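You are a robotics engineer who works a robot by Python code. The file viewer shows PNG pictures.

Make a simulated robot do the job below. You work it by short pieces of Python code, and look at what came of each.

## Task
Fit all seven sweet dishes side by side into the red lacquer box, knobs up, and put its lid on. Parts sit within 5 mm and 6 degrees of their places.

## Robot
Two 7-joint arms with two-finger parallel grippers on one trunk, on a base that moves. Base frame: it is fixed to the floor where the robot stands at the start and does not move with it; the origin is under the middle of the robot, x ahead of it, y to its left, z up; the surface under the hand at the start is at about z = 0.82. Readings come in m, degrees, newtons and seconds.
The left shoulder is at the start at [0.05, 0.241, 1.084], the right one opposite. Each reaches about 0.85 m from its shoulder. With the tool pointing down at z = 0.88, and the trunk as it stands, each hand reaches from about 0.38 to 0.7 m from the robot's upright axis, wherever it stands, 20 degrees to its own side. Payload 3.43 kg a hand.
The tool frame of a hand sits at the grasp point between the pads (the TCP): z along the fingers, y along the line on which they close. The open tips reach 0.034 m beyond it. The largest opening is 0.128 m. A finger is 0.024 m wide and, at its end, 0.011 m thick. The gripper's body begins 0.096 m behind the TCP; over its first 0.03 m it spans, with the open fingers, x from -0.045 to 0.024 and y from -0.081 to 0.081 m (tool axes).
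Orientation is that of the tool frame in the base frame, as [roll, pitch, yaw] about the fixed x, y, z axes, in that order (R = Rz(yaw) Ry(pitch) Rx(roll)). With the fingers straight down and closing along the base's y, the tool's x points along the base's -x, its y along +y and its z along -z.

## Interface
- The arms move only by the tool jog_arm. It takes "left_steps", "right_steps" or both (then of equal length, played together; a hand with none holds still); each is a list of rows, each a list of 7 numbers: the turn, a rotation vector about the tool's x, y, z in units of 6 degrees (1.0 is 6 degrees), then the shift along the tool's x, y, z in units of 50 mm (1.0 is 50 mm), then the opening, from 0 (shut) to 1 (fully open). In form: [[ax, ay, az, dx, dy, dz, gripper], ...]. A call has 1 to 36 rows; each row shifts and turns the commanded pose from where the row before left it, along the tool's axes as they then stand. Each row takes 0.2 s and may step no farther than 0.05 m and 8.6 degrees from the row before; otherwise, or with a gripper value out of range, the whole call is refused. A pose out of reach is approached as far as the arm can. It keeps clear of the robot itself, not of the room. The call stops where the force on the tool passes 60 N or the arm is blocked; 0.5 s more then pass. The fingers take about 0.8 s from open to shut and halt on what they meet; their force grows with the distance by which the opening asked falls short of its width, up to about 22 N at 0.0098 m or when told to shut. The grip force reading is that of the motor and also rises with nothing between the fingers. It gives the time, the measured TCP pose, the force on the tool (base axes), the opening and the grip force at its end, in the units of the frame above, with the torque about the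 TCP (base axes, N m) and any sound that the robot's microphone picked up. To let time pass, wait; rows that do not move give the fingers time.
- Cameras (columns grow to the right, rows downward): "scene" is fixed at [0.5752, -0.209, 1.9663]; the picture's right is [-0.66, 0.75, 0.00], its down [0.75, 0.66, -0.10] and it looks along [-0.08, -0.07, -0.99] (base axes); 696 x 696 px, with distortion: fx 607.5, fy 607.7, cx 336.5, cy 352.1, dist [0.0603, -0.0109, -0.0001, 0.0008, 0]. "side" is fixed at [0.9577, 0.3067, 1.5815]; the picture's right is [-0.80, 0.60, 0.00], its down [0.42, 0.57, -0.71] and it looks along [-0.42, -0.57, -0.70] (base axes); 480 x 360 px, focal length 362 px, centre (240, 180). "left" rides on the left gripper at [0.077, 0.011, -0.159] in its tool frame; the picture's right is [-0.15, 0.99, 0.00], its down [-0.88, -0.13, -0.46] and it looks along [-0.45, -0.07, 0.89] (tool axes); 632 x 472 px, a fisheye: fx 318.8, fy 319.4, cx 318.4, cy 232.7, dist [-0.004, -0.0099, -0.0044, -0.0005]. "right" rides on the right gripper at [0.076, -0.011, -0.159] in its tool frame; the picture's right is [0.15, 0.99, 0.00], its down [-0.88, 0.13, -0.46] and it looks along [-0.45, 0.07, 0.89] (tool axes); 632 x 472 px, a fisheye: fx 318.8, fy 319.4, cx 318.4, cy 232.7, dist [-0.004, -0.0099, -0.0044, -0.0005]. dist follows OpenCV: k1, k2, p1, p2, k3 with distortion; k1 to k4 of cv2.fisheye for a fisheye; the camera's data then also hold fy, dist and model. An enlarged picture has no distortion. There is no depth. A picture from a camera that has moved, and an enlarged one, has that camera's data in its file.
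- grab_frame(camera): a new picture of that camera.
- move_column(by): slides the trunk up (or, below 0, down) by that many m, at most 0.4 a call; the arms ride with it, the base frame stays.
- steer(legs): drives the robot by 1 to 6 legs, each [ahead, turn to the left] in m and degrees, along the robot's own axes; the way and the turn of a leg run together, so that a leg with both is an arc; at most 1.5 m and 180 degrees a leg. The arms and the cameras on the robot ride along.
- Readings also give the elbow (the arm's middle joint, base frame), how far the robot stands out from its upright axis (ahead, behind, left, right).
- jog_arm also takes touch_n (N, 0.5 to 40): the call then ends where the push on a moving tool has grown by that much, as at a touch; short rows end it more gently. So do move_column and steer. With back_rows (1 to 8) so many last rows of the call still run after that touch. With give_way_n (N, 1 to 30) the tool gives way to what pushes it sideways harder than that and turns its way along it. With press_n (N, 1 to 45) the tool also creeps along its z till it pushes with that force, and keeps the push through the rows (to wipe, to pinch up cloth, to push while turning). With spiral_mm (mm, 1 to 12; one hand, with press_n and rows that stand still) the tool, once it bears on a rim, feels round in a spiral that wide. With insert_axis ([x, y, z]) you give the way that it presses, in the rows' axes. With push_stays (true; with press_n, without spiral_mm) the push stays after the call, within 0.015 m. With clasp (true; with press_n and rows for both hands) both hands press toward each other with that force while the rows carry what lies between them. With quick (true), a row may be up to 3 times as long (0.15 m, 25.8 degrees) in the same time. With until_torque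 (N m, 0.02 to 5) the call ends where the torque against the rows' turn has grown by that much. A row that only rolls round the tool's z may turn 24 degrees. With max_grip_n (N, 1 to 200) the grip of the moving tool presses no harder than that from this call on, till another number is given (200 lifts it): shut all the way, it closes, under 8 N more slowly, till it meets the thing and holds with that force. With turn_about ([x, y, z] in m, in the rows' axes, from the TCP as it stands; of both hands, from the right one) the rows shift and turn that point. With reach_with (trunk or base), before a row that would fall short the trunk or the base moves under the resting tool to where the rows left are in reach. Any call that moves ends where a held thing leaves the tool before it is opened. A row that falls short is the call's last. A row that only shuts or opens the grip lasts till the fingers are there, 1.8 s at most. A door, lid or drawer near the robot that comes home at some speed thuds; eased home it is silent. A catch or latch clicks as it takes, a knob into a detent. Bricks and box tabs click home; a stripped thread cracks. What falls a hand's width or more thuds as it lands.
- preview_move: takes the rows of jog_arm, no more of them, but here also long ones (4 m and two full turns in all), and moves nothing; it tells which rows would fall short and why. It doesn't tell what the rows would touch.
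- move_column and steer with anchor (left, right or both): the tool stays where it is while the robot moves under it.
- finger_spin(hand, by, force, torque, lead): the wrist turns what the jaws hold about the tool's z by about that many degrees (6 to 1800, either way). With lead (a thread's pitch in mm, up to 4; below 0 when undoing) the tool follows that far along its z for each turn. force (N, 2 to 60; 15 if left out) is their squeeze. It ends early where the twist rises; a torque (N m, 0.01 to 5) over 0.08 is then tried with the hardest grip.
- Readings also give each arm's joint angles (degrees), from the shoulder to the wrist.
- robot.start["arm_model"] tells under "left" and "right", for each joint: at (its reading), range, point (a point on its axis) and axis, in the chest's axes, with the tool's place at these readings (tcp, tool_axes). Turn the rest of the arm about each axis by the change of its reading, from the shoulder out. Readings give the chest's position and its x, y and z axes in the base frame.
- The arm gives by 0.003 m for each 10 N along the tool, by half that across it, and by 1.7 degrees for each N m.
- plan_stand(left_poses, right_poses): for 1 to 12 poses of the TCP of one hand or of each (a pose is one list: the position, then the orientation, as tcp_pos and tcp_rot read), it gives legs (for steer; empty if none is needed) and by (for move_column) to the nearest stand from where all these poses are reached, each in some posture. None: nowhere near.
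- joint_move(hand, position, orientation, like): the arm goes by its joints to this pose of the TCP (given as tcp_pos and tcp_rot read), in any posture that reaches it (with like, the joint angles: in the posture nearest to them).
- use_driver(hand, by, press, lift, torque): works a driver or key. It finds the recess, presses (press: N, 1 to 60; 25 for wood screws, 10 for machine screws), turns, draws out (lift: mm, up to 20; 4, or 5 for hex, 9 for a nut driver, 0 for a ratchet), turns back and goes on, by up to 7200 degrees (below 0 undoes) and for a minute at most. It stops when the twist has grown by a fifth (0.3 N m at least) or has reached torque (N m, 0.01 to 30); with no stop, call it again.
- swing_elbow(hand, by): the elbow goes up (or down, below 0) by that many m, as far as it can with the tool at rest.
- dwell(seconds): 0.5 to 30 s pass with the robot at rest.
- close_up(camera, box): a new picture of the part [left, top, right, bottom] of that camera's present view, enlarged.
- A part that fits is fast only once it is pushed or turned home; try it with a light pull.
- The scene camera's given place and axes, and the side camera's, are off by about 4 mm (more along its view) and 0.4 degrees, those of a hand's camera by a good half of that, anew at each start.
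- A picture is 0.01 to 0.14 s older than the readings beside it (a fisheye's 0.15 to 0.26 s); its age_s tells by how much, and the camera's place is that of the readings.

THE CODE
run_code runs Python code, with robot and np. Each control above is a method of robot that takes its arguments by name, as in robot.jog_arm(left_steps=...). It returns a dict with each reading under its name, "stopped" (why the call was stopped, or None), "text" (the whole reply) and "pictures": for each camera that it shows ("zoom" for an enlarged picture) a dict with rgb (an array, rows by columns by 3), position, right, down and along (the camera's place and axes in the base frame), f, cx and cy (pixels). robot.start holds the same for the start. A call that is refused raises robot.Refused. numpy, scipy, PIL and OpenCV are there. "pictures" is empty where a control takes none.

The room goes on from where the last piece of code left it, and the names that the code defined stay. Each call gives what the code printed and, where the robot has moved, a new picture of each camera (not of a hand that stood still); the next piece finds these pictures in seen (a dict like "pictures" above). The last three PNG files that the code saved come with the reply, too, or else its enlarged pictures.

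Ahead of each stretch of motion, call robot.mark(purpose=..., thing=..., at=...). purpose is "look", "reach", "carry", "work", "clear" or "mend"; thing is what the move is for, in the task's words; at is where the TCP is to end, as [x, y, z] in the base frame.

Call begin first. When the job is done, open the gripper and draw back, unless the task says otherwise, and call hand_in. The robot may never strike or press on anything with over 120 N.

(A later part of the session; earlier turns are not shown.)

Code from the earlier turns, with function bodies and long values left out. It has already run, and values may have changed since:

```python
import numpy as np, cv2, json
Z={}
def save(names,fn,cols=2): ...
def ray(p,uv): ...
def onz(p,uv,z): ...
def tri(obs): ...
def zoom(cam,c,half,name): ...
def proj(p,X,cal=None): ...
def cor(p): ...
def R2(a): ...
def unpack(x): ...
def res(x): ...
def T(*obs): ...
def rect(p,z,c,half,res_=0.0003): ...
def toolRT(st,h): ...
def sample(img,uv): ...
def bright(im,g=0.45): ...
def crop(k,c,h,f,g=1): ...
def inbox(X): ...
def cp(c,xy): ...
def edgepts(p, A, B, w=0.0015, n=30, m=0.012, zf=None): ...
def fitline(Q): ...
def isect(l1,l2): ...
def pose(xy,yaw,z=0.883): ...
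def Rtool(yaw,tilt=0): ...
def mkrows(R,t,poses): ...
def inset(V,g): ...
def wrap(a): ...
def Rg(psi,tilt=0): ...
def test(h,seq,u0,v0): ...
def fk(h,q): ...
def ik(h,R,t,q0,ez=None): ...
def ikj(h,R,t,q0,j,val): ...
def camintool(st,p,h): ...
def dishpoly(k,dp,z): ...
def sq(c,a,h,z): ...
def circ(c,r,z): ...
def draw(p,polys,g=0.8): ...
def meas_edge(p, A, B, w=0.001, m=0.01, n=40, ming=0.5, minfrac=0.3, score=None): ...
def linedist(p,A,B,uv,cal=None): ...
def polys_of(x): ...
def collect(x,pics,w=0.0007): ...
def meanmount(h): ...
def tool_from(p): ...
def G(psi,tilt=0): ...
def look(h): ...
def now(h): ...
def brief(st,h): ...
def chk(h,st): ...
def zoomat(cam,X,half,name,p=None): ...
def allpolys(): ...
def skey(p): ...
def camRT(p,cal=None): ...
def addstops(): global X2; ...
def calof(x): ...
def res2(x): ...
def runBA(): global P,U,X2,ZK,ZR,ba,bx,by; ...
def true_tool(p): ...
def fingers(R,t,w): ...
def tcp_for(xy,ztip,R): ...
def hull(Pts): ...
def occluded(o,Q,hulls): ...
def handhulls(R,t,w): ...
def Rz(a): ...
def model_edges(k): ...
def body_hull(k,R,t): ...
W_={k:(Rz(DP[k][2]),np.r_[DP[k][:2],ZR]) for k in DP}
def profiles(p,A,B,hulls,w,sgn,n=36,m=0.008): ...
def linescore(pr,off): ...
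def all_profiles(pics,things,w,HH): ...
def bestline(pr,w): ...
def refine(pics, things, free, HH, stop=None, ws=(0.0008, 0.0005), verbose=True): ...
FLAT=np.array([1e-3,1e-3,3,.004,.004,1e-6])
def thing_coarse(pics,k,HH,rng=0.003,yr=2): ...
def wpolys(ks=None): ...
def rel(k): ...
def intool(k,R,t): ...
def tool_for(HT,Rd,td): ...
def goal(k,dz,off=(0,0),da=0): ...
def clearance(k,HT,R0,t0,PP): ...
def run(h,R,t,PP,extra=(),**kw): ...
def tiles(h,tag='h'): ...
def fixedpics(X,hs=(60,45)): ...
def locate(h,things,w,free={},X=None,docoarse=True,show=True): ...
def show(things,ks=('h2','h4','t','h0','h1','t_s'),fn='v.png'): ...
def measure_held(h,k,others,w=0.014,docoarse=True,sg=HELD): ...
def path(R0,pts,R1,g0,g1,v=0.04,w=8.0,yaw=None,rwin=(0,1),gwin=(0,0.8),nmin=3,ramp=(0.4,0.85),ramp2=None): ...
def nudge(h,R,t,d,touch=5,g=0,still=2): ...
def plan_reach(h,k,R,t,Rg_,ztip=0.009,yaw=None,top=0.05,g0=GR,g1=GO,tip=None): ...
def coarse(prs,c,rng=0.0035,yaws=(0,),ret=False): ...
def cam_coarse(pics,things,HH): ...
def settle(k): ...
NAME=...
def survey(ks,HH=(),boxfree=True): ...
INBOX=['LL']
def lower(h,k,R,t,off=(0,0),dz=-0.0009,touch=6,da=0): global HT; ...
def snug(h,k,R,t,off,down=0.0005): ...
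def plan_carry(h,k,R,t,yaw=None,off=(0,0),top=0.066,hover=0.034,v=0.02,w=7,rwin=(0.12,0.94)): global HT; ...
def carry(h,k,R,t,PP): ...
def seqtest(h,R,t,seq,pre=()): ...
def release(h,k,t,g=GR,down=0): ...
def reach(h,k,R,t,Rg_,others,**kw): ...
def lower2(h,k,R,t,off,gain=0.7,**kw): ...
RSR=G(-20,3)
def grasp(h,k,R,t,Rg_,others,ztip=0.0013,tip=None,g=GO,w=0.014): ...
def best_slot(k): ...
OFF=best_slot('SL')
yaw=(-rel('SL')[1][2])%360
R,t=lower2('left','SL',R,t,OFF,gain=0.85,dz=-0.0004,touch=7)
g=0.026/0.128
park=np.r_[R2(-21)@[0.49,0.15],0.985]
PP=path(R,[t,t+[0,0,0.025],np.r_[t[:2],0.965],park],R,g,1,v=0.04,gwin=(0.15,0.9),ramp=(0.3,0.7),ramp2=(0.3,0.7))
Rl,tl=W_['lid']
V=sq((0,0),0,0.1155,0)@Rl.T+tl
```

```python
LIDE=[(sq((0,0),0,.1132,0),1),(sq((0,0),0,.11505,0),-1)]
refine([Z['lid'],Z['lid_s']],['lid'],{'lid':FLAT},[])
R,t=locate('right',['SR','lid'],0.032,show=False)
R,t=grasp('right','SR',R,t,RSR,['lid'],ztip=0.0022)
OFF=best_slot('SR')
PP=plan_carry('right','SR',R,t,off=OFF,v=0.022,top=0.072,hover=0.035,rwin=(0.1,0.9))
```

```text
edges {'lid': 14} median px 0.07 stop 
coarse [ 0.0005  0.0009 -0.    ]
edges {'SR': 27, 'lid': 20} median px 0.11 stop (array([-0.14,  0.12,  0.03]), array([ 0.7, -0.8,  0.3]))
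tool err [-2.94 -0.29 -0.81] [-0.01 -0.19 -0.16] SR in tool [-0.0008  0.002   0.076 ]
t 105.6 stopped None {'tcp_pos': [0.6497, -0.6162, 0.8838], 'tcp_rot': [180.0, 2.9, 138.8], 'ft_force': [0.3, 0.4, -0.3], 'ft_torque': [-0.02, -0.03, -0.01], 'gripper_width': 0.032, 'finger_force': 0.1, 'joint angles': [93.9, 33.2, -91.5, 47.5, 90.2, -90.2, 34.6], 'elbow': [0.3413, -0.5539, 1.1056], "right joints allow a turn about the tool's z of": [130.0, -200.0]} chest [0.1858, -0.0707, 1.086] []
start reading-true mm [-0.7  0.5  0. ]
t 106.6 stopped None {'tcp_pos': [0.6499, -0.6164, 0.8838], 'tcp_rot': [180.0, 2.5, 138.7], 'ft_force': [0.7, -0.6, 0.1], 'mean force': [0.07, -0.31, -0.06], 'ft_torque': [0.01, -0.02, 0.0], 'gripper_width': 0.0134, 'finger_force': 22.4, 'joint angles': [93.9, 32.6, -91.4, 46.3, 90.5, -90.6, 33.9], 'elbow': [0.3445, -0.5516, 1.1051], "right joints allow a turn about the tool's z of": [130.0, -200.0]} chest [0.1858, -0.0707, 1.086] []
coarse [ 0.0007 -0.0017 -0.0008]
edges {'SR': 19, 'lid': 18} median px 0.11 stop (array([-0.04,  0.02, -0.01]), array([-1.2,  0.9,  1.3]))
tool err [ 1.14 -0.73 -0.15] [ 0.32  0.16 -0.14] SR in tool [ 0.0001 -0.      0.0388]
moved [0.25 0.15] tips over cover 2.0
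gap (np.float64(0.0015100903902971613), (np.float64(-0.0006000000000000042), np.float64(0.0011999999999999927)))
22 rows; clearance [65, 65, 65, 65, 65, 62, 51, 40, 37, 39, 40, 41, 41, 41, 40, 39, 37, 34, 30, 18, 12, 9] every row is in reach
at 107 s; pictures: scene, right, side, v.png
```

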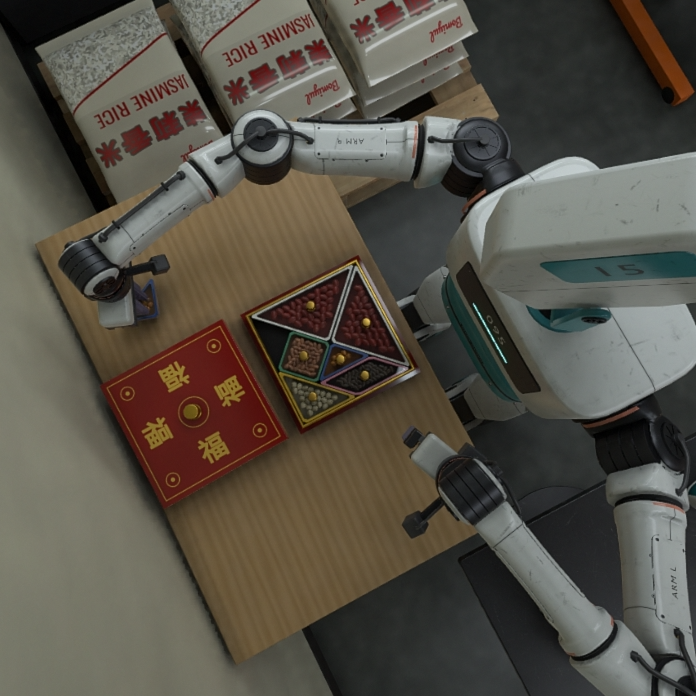

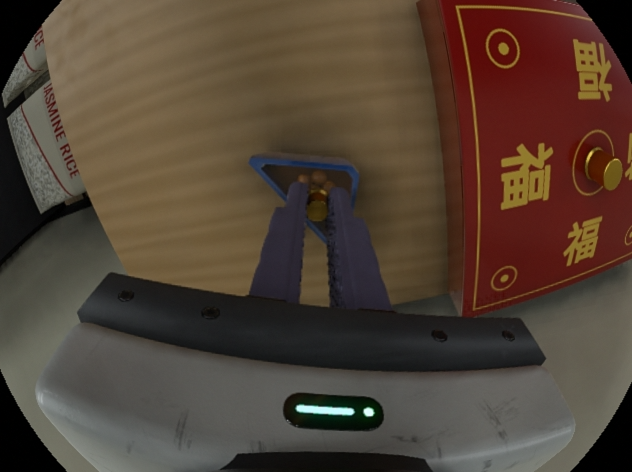

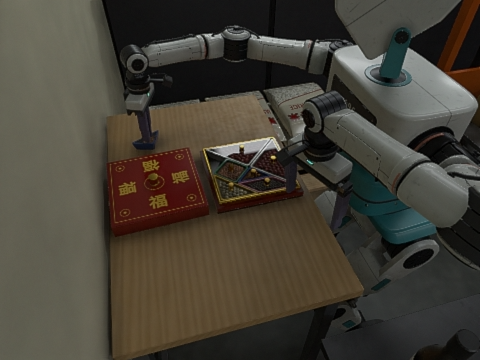

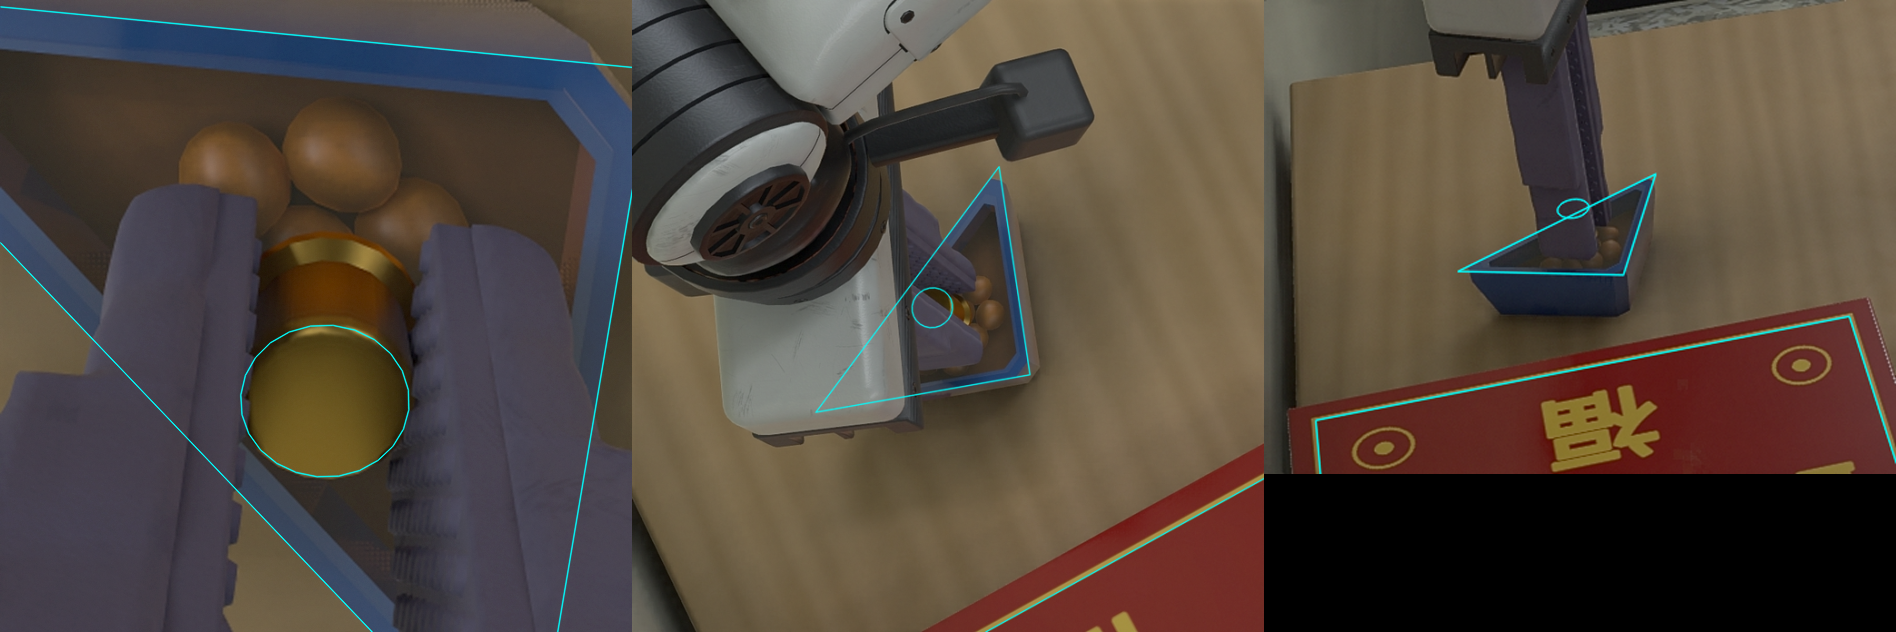

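```python
R,t=carry('right','SR',R,t,PP)
```

```text
t 111.5 stopped None {'tcp_pos': [0.5377, -0.3965, 0.9276], 'tcp_rot': [-180.0, 2.6, -158.9], 'ft_force': [-0.5, -1.0, -0.3], 'mean force': [-0.07, 0.38, -0.66], 'ft_torque': [-0.06, -0.04, 0.03], 'gripper_width': 0.0134, 'finger_force': 21.6, 'joint angles': [98.0, 43.8, -86.0, 106.7, 97.2, -95.0, 21.3], 'elbow': [0.2949, -0.5848, 1.1202], "right joints allow a turn about the tool's z of": [150.0, -190.0]} chest [0.1859, -0.0708, 1.0859] []
start reading-true mm [0.3 0.3 0. ]
coarse [-0.0005 -0.0011 -0.    ]
predicted (array([-1.16,  0.67, 35.01]), array([-0.11, -0.13,  0.19])) slip coarse [0. 0. 0.]
edges {'box': 26, 'LL': 17, 'MT': 16, 'LR': 30, 'PA': 16, 'SQ': 24, 'SL': 17, 'SR': 13} median px 0.16 stop (array([-0.  ,  0.07, -0.04]), array([-0.9, -0.8, -0.2]))
measured (array([-1.21,  0.63, 35.18]), array([-0.07, -0.2 ,  0.18])) tool err [-0.75 -0.21 -0.02] [-0.14 -0.07  0.19] slip [ 0.07  0.02 -0.2 ] [ 0.03 -0.09  0.  ]
at 112 s; pictures: scene, right, side, v.png
```

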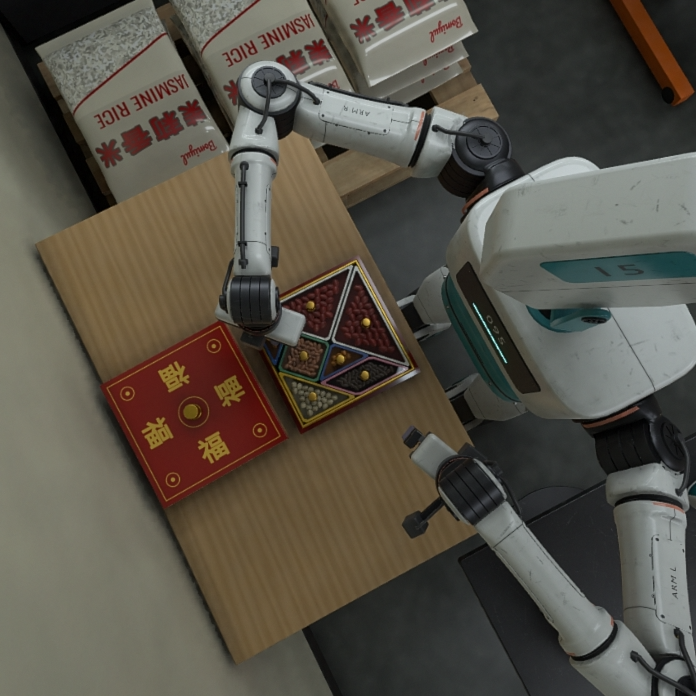

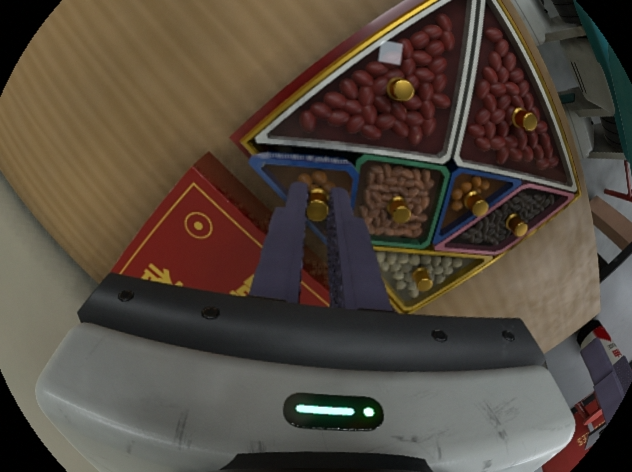

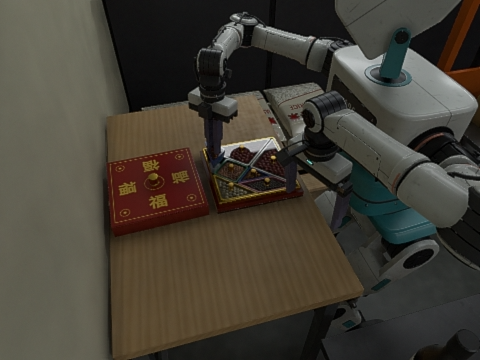

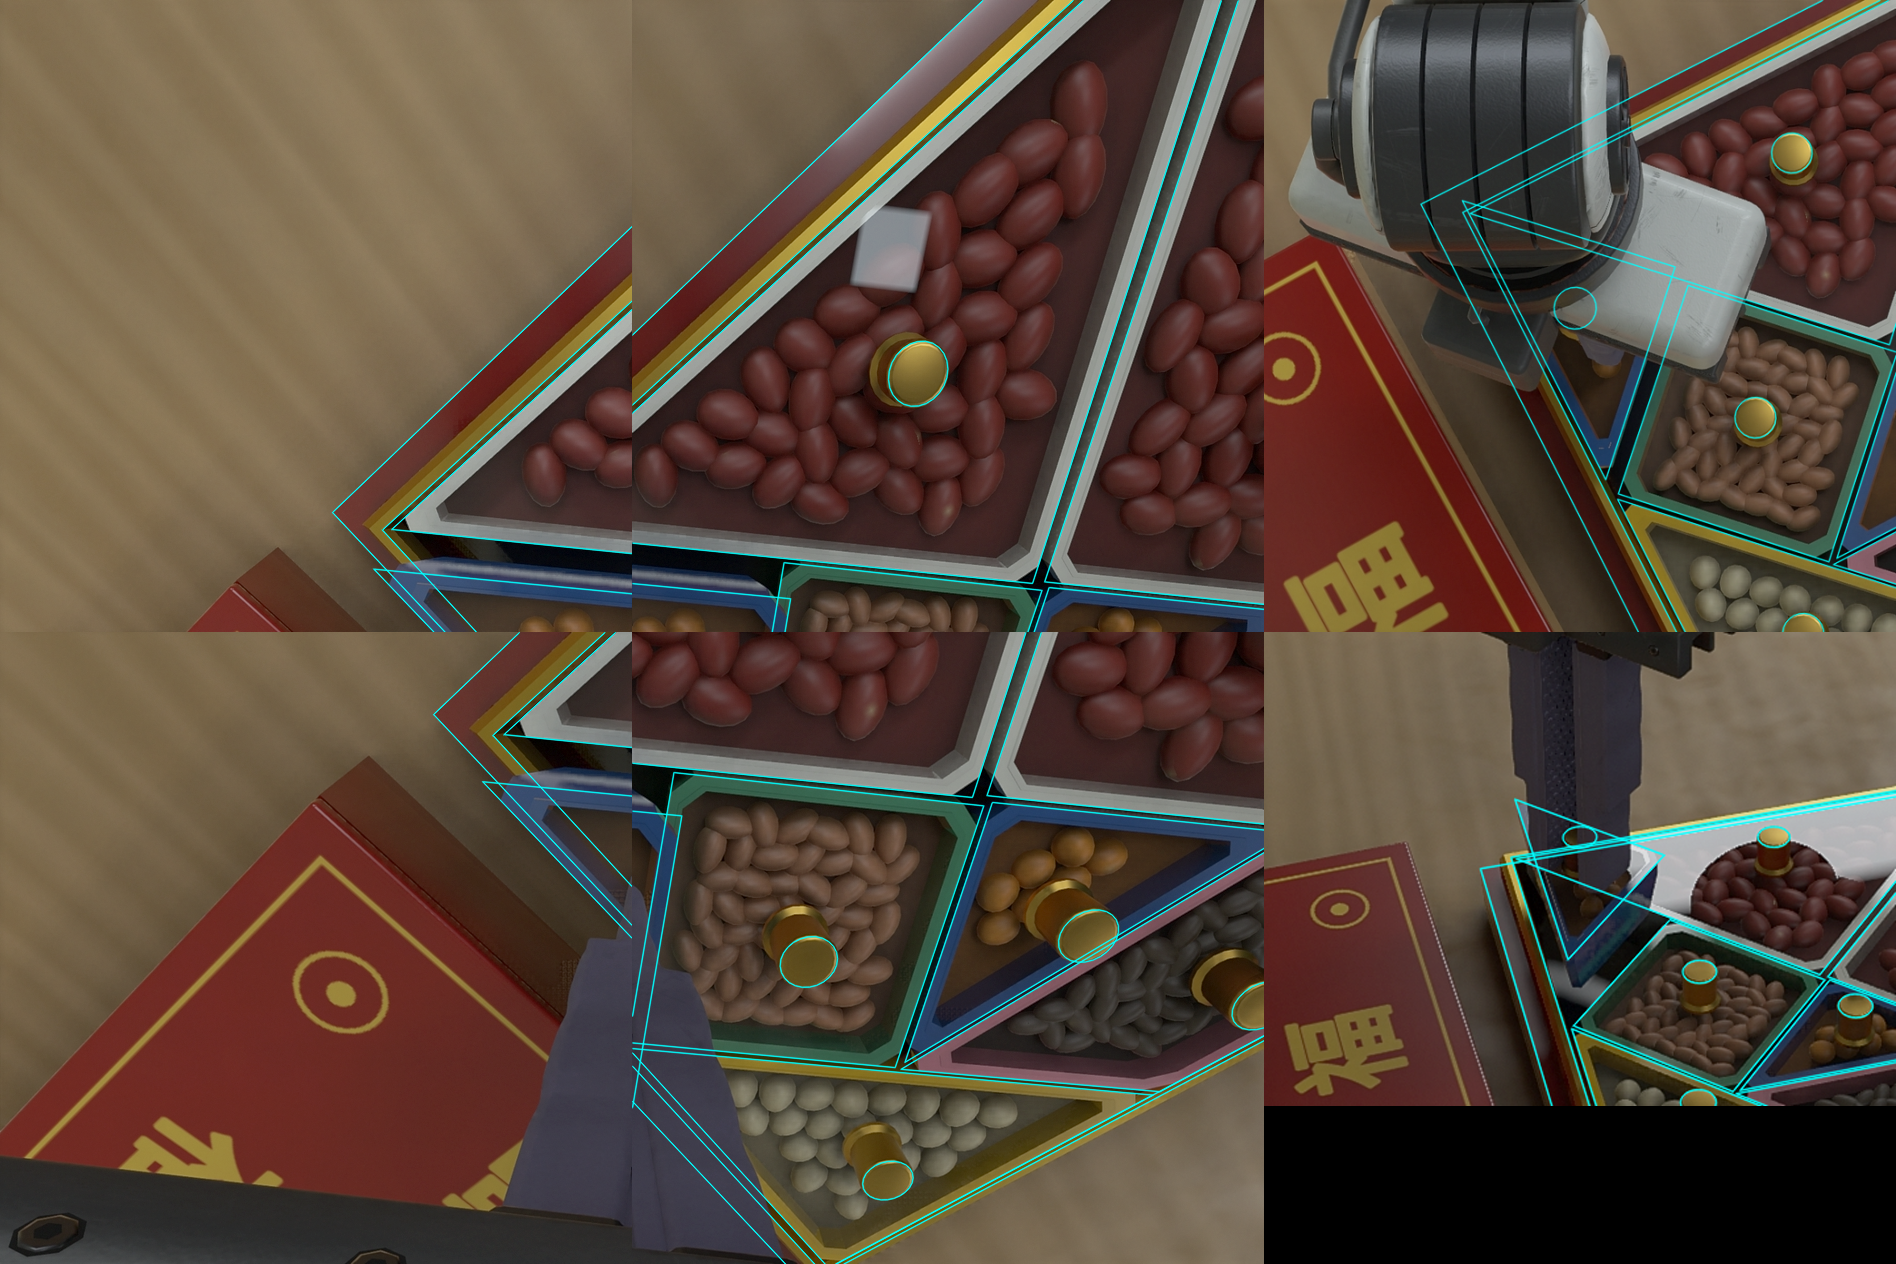

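```python
R,t=lower2('right','SR',R,t,(-0.0005,0.001),gain=0.7,dz=-0.0003,touch=7)
for seq in [('lid',20,0,-2),('lid',20,2,-2),('lid',30,3,-2)]: seqtest('right',R,t,[seq],pre=[(R,t+[0,0,.06],.3)])
# lid knob size
print(onz(cor(Z['lid']),(1001-696,1043-696),0.882)-onz(cor(Z['lid']),(1052-696,1043-696),0.882))
```

```text
t 113.9 stopped None {'tcp_pos': [0.5378, -0.3964, 0.8918], 'tcp_rot': [179.9, 2.6, -158.9], 'ft_force': [-1.1, 0.5, 2.8], 'mean force': [-0.39, 0.54, 2.41], 'ft_torque': [0.08, 0.07, 0.03], 'gripper_width': 0.0134, 'finger_force': 21.8, 'joint angles': [94.7, 44.3, -88.6, 107.6, 93.8, -91.0, 21.2], 'elbow': [0.2952, -0.5866, 1.1084], "right joints allow a turn about the tool's z of": [150.0, -190.0]} chest [0.1858, -0.0711, 1.0889] []
start reading-true mm [ 0.7 -0.4  0.8]
coarse [ 0.0001 -0.0019 -0.    ]
predicted (array([-0.28,  0.67, -0.05]), array([ 0.06, -0.02,  0.22])) slip coarse [0. 0. 0.]
edges {'box': 28, 'LL': 16, 'MT': 16, 'LR': 30, 'PA': 17, 'SQ': 20, 'SL': 16, 'SR': 12} median px 0.17 stop (array([-0.05,  0.03,  0.05]), array([-1.8, -1.1,  0.1]))
measured (array([-0.21,  0.66, -0.19]), array([ 0.05, -0.03,  0.2 ])) tool err [ 0.35 -0.44  0.26] [0.11 0.04 0.16] slip [-0.04 -0.06  0.16] [ 0.01 -0.    0.01]
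[('lid', 20, 0, -2)] every row is in reach
[('lid', 20, 2, -2)] every row is in reach
[('lid', 30, 3, -2)] every row is in reach
[ 0.017  -0.0193  0.    ]
at 114 s; pictures: scene, right, side, v.png
```

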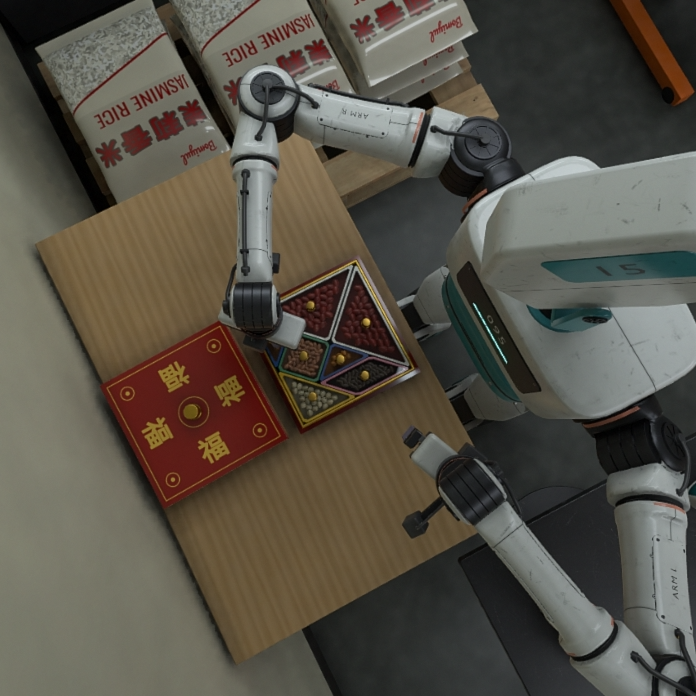

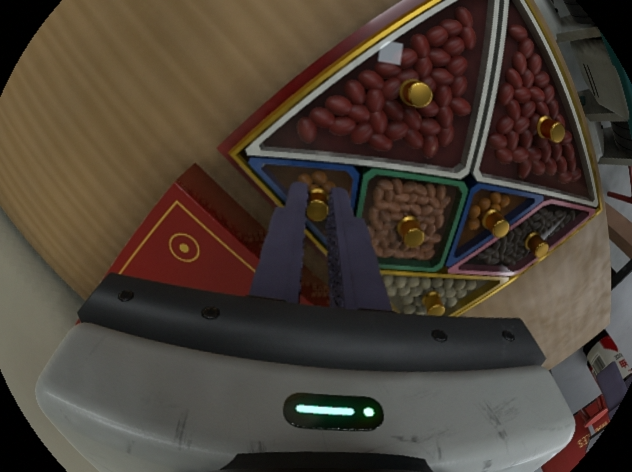

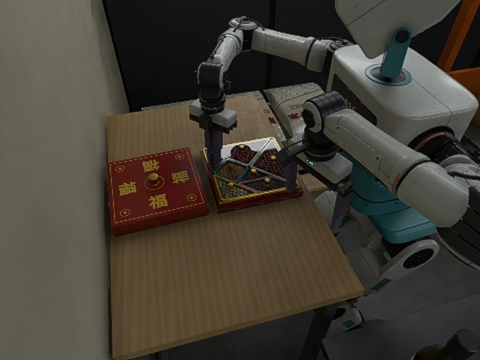

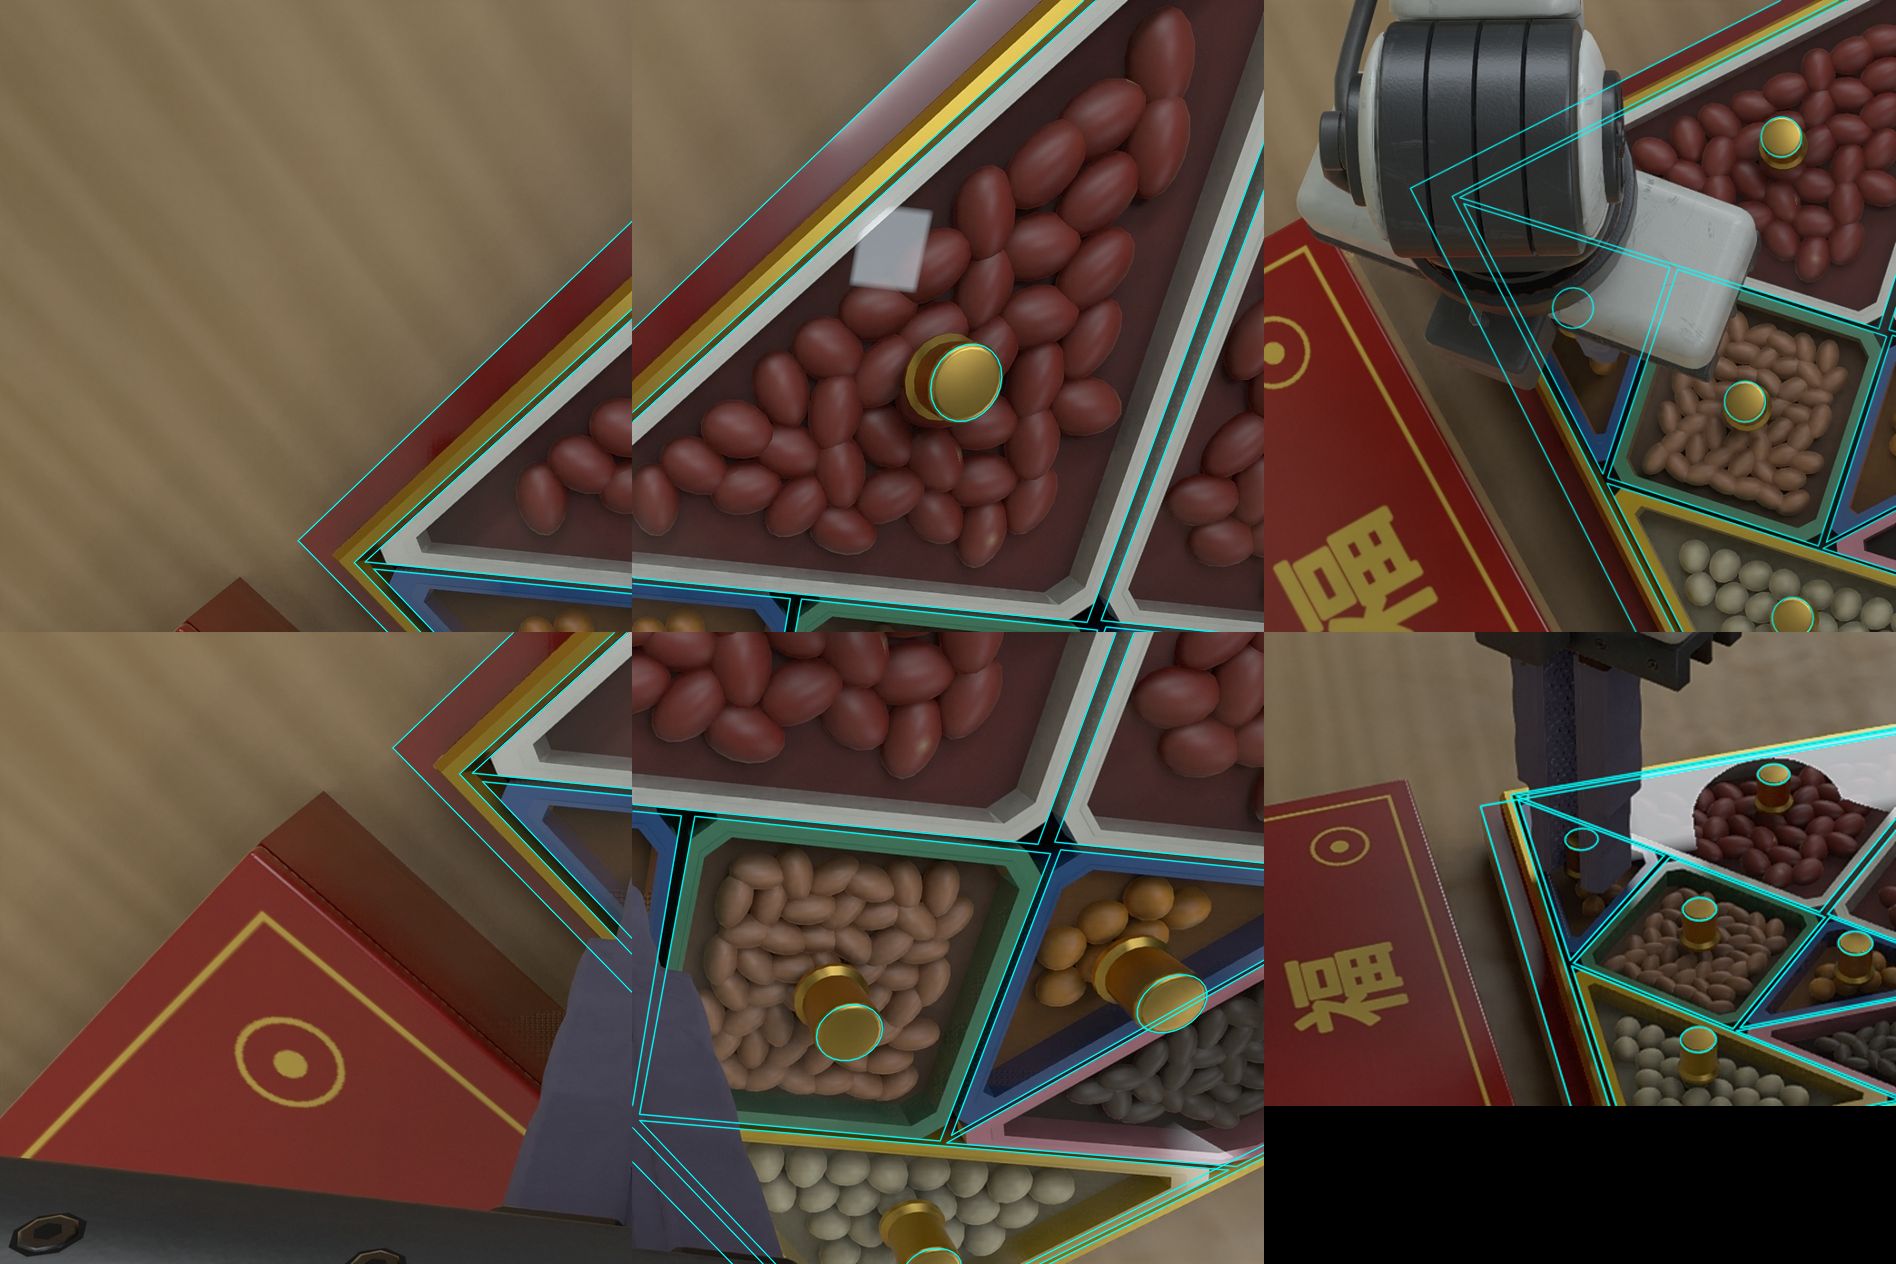

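```python
settle('SR'); INBOX.append('SR')
release('right','SR',t,g=g)
GL=0.048/0.128
Rg_=G(20,2); R,t=reach('right','lid',R,t,Rg_,['box'],g0=g,g1=GL,top=0.062,ztip=0.011); survey(INBOX)
show(['lid','box'],('h2','h3','t','h0','h1','t_s'))
save([Z['ball']['rgb'],cv2.resize(Z['ball_s']['rgb'],None,fx=1.45,fy=1.45)],'filled.png')
```

```text
opened 0.0261 [-0.3, -0.7, 1.6] None
10 every row is in reach
t 117.2 stopped None {'tcp_pos': [0.7305, -0.4098, 0.9067], 'tcp_rot': [-179.6, 2.0, 178.6], 'ft_force': [0.4, 0.1, 0.7], 'ft_torque': [0.01, -0.02, -0.01], 'gripper_width': 0.0476, 'finger_force': 0.0, 'joint angles': [95.6, 8.6, -89.9, 41.2, 92.1, -92.9, 13.0], 'elbow': [0.427, -0.4492, 1.1162], "right joints allow a turn about the tool's z of": [160.0, -180.0]} chest [0.1858, -0.0716, 1.0863] []
start reading-true mm [-0.2 -0.3  0.3]
coarse [-0.0001 -0.0019 -0.    ]
edges {'lid': 36, 'box': 8} median px 0.17 stop (array([ 0.03, -0.03, -0.01]), array([-1.7, -0.3,  0. ]))
tool err [ 2.2  -0.02 -0.51] [-0.34  0.02 -0.22] lid in tool [0.0016 0.0003 0.0472]
edges {'box': 29, 'LL': 24, 'MT': 22, 'LR': 28, 'PA': 30, 'SQ': 35, 'SL': 30, 'SR': 18} median px 0.17 stop 
box moved [-0.01 -0.11] {'LL': (array([-0.83, -0.05]), np.float64(-0.03)), 'MT': (array([-0.2 ,  0.88]), np.float64(-0.02)), 'LR': (array([ 1.22, -0.99]), np.float64(0.06)), 'PA': (array([-0.11,  0.92]), np.float64(0.19)), 'SQ': (array([-1.04,  1.35]), np.float64(-0.31)), 'SL': (array([-2.08,  1.19]), np.float64(0.03)), 'SR': (array([-0.11,  0.62]), np.float64(0.17))}
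at 117 s; pictures: scene, right, side, s.png, v.png, filled.png
```

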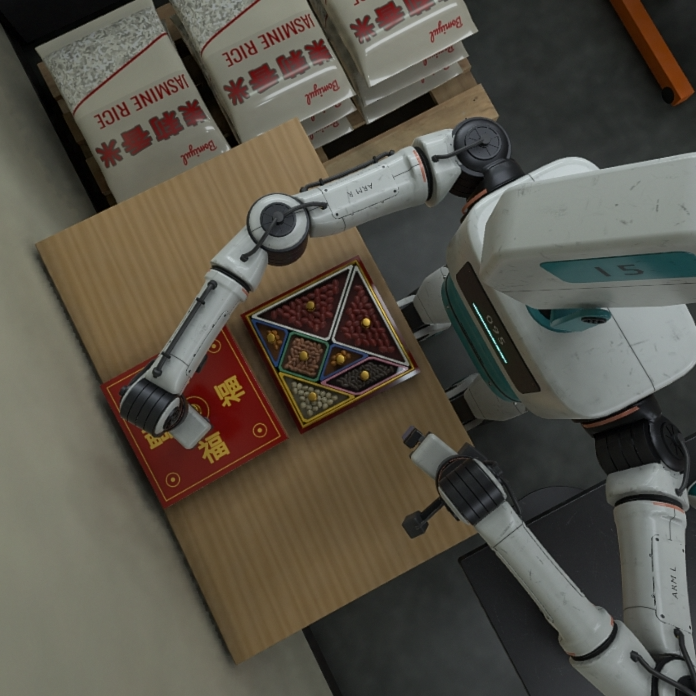

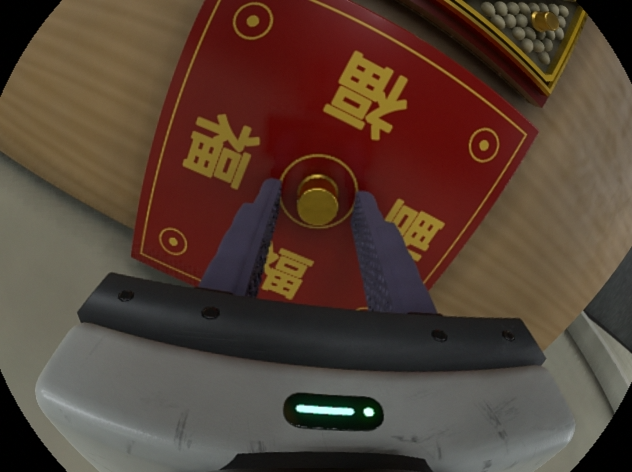

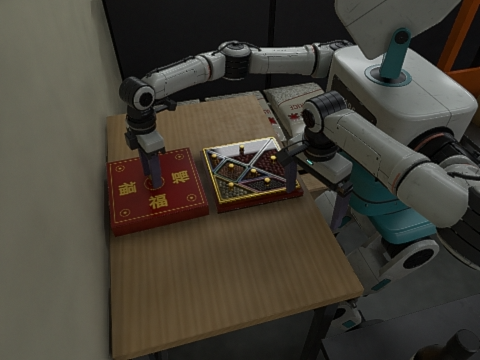

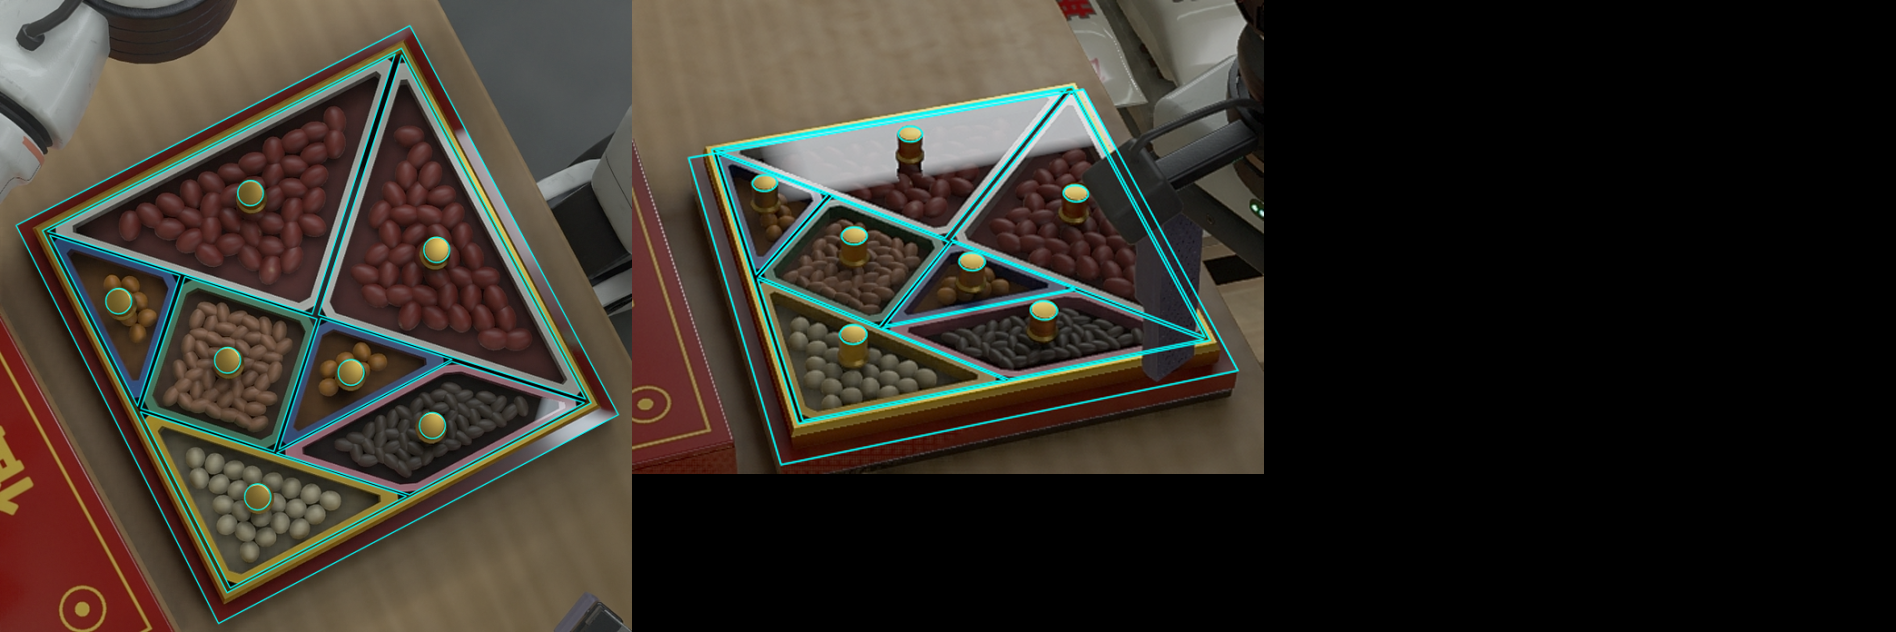

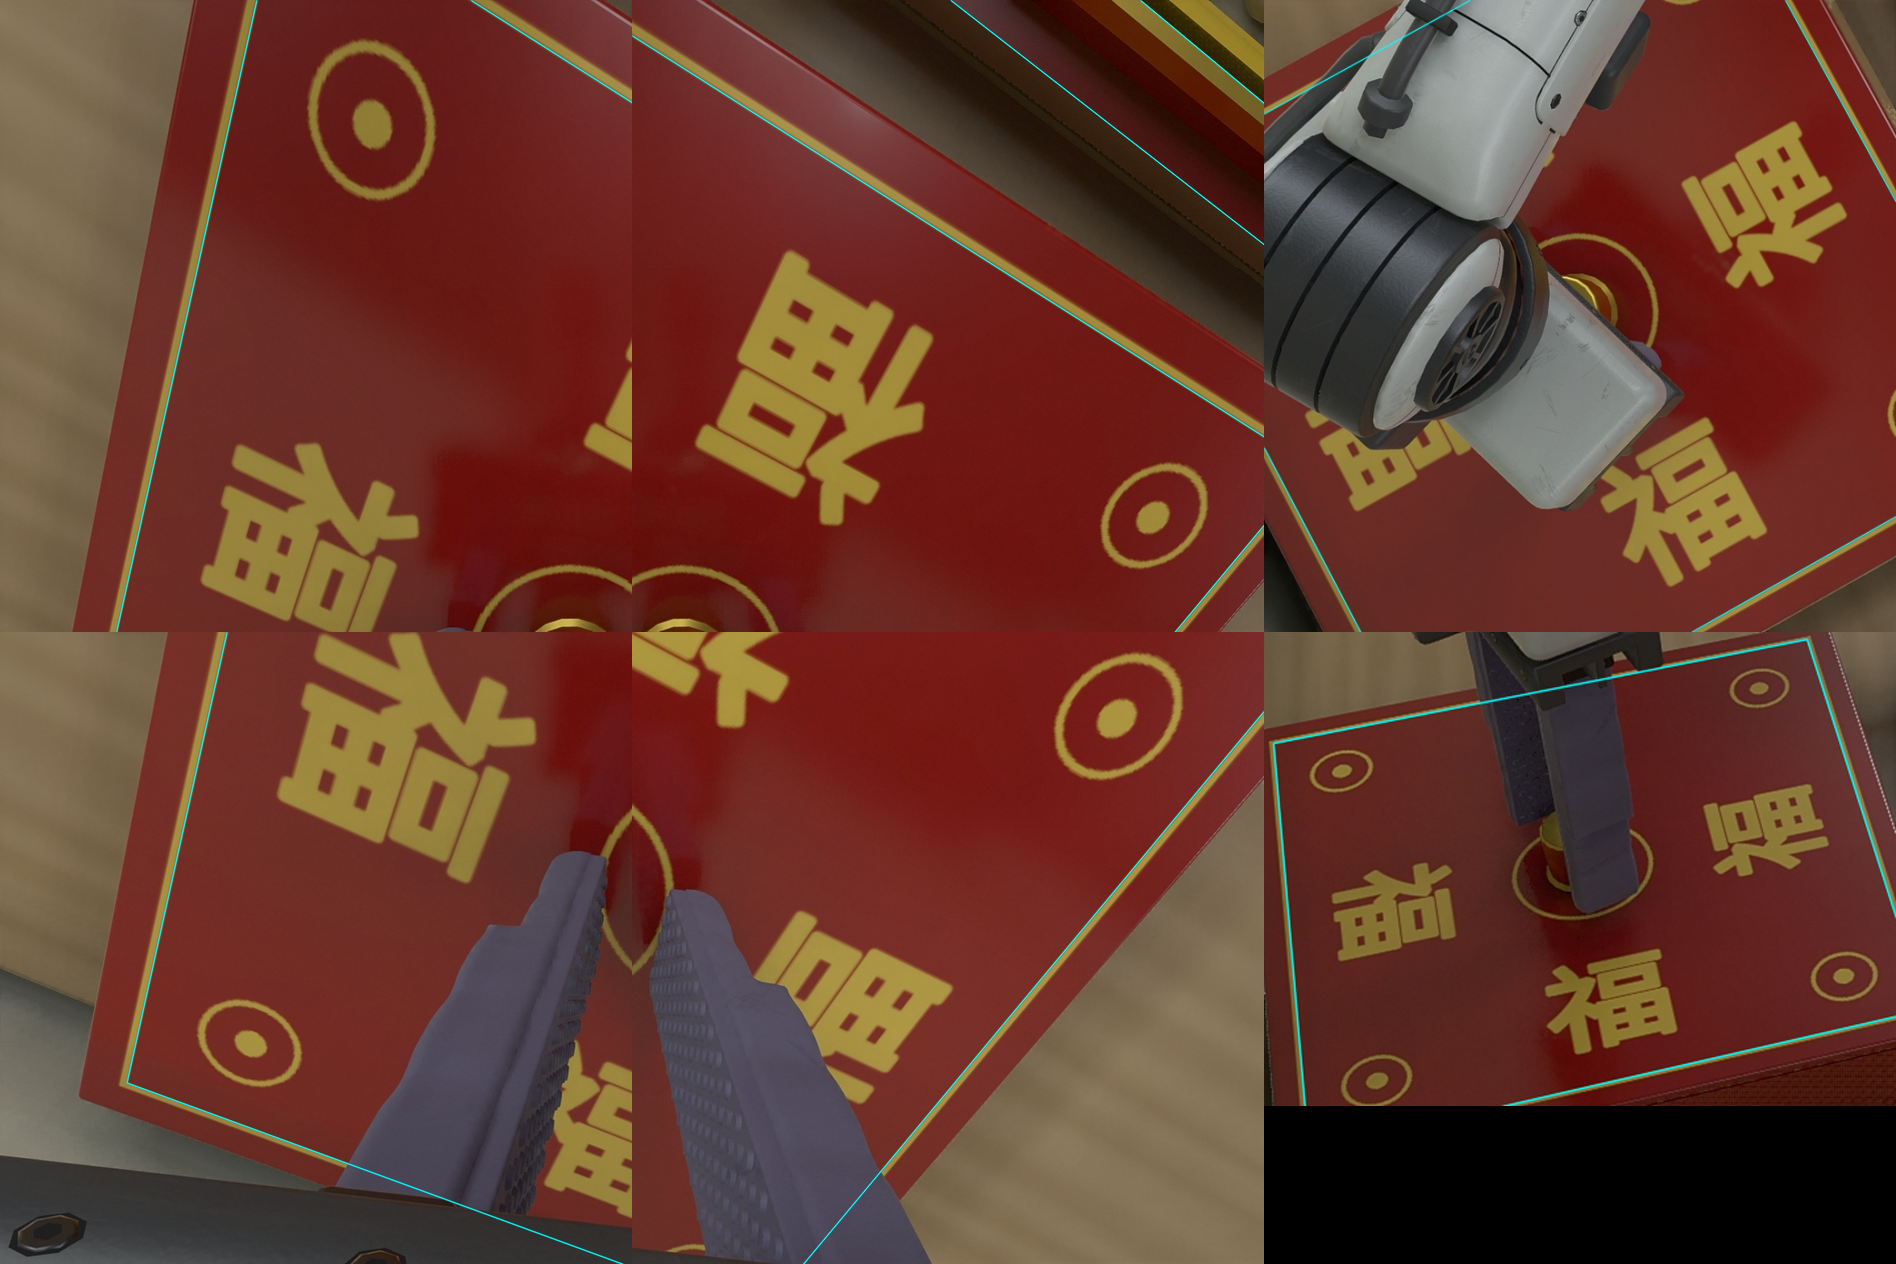

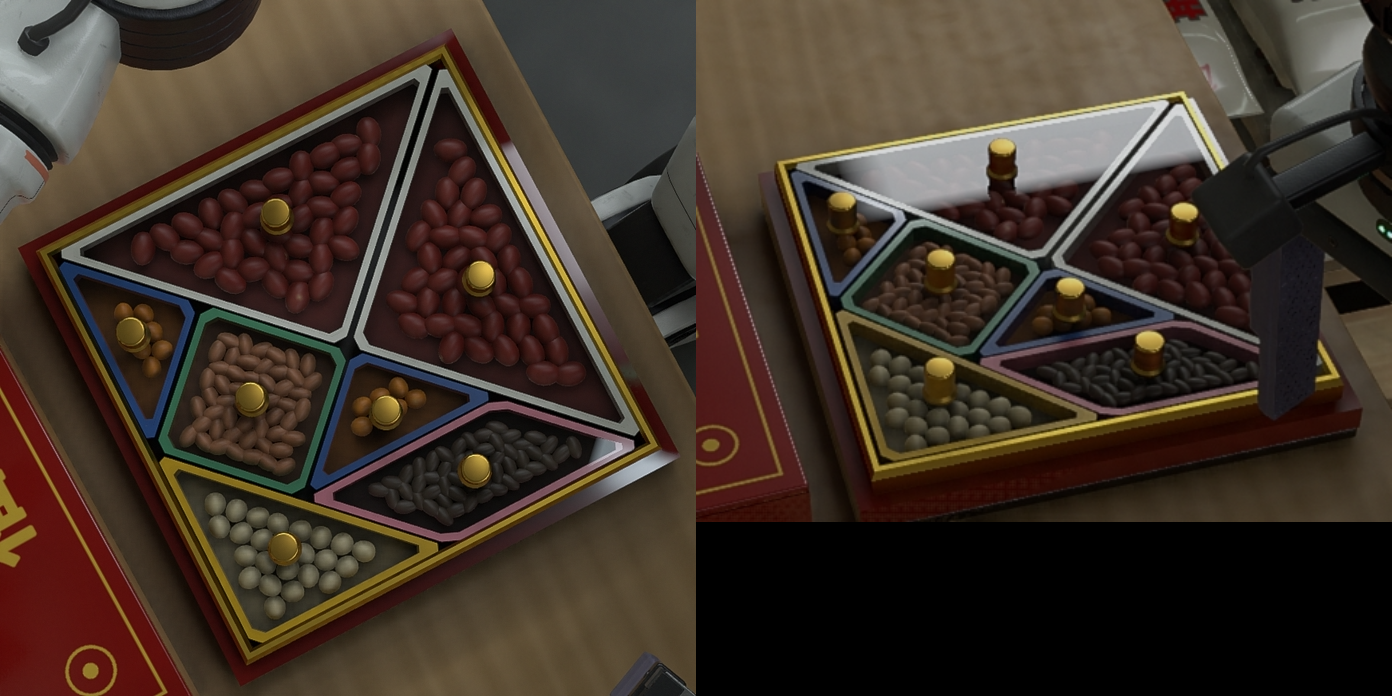

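```python
R,t=grasp('right','lid',R,t,Rg_,['box'],ztip=0.002,g=GL,w=0.026)
HT=intool('lid',R,t)
robot.mark(purpose='carry',thing=NAME['lid'],at=tool_for(HT,*goal('lid',0.026))[1].tolist())
PP=path(R,[t,t+[0,0,.01]],R,0,0,v=0.003)
st=run('right',R,t,PP,extra=[[0]*7]*2)
def fixedpics(X,hs=(100,65)):
    return [zoomat('scene',X,hs[0],'t'),zoomat('side',X,hs[1],'t_s')]
R,t=measure_held('right','lid',['box','MT','SR','SQ'],w=0.026)
```

```text
t 118.2 stopped None {'tcp_pos': [0.7259, -0.4104, 0.8992], 'tcp_rot': [179.8, 1.9, 178.8], 'ft_force': [0.7, 0.4, -0.3], 'ft_torque': [-0.02, 0.02, 0.01], 'gripper_width': 0.0476, 'finger_force': 0.0, 'joint angles': [94.6, 10.3, -89.6, 43.8, 92.0, -92.1, 14.0], 'elbow': [0.4211, -0.4593, 1.1114], "right joints allow a turn about the tool's z of": [160.0, -180.0]} chest [0.1859, -0.0716, 1.0863] []
start reading-true mm [0.3 1.1 0.4]
t 119.4 stopped None {'tcp_pos': [0.7259, -0.4103, 0.8992], 'tcp_rot': [179.7, 2.0, 179.0], 'ft_force': [1.0, 0.4, 0.8], 'mean force': [-0.03, 0.13, 0.25], 'ft_torque': [0.02, -0.01, 0.04], 'gripper_width': 0.0249, 'finger_force': 22.0, 'joint angles': [94.6, 10.3, -89.5, 43.8, 92.0, -92.1, 13.6], 'elbow': [0.4225, -0.4565, 1.1095], "right joints allow a turn about the tool's z of": [160.0, -180.0]} chest [0.1859, -0.0716, 1.0863] []
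coarse [-0.0003 -0.0009 -0.    ]
edges {'lid': 35, 'box': 8} median px 0.18 stop (array([-0.05, -0.01,  0.01]), array([-0.8, -0.7, -0. ]))
tool err [-1.77 -0.14  0.13] [ 0.38 -0.04  0.16] lid in tool [-0.0026 -0.0001  0.039 ]
moved [-0.1  -0.16] tips over cover 2.1
t 120.9 stopped None {'tcp_pos': [0.7269, -0.4116, 0.9068], 'tcp_rot': [179.7, 2.0, 179.0], 'ft_force': [0.4, -0.5, -2.7], 'mean force': [-0.03, 0.24, -2.45], 'ft_torque': [0.02, 0.04, -0.01], 'gripper_width': 0.0249, 'finger_force': 21.3, 'joint angles': [95.3, 10.0, -89.1, 43.2, 92.1, -93.0, 13.3], 'elbow': [0.4211, -0.4559, 1.1127], "right joints allow a turn about the tool's z of": [160.0, -180.0]} chest [0.1861, -0.0718, 1.0863] []
start reading-true mm [-0.3  0.7  1.3]
coarse [ 0.0009 -0.0009  0.0007]
predicted (array([275.67,  -0.28,  14.03]), array([ 0.01, -0.03,  1.99])) slip coarse [0. 0. 0.]
edges {'box': 14, 'MT': 10, 'SR': 10, 'SQ': 3, 'lid': 29} median px 0.13 stop (array([-0.02,  0.01, -0.05]), array([-0.2,  0.7,  0.3]))
measured (array([275.86,  -0.57,  14.39]), array([ 0.06, -0.03,  2.02])) tool err [ 0.38 -0.59 -1.54] [-0.04 -0.01 -0.  ] slip [ 0.03 -0.08  0.07] [-0.09 -0.03 -0.01]
at 121 s; pictures: scene, right, side, v.png
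```

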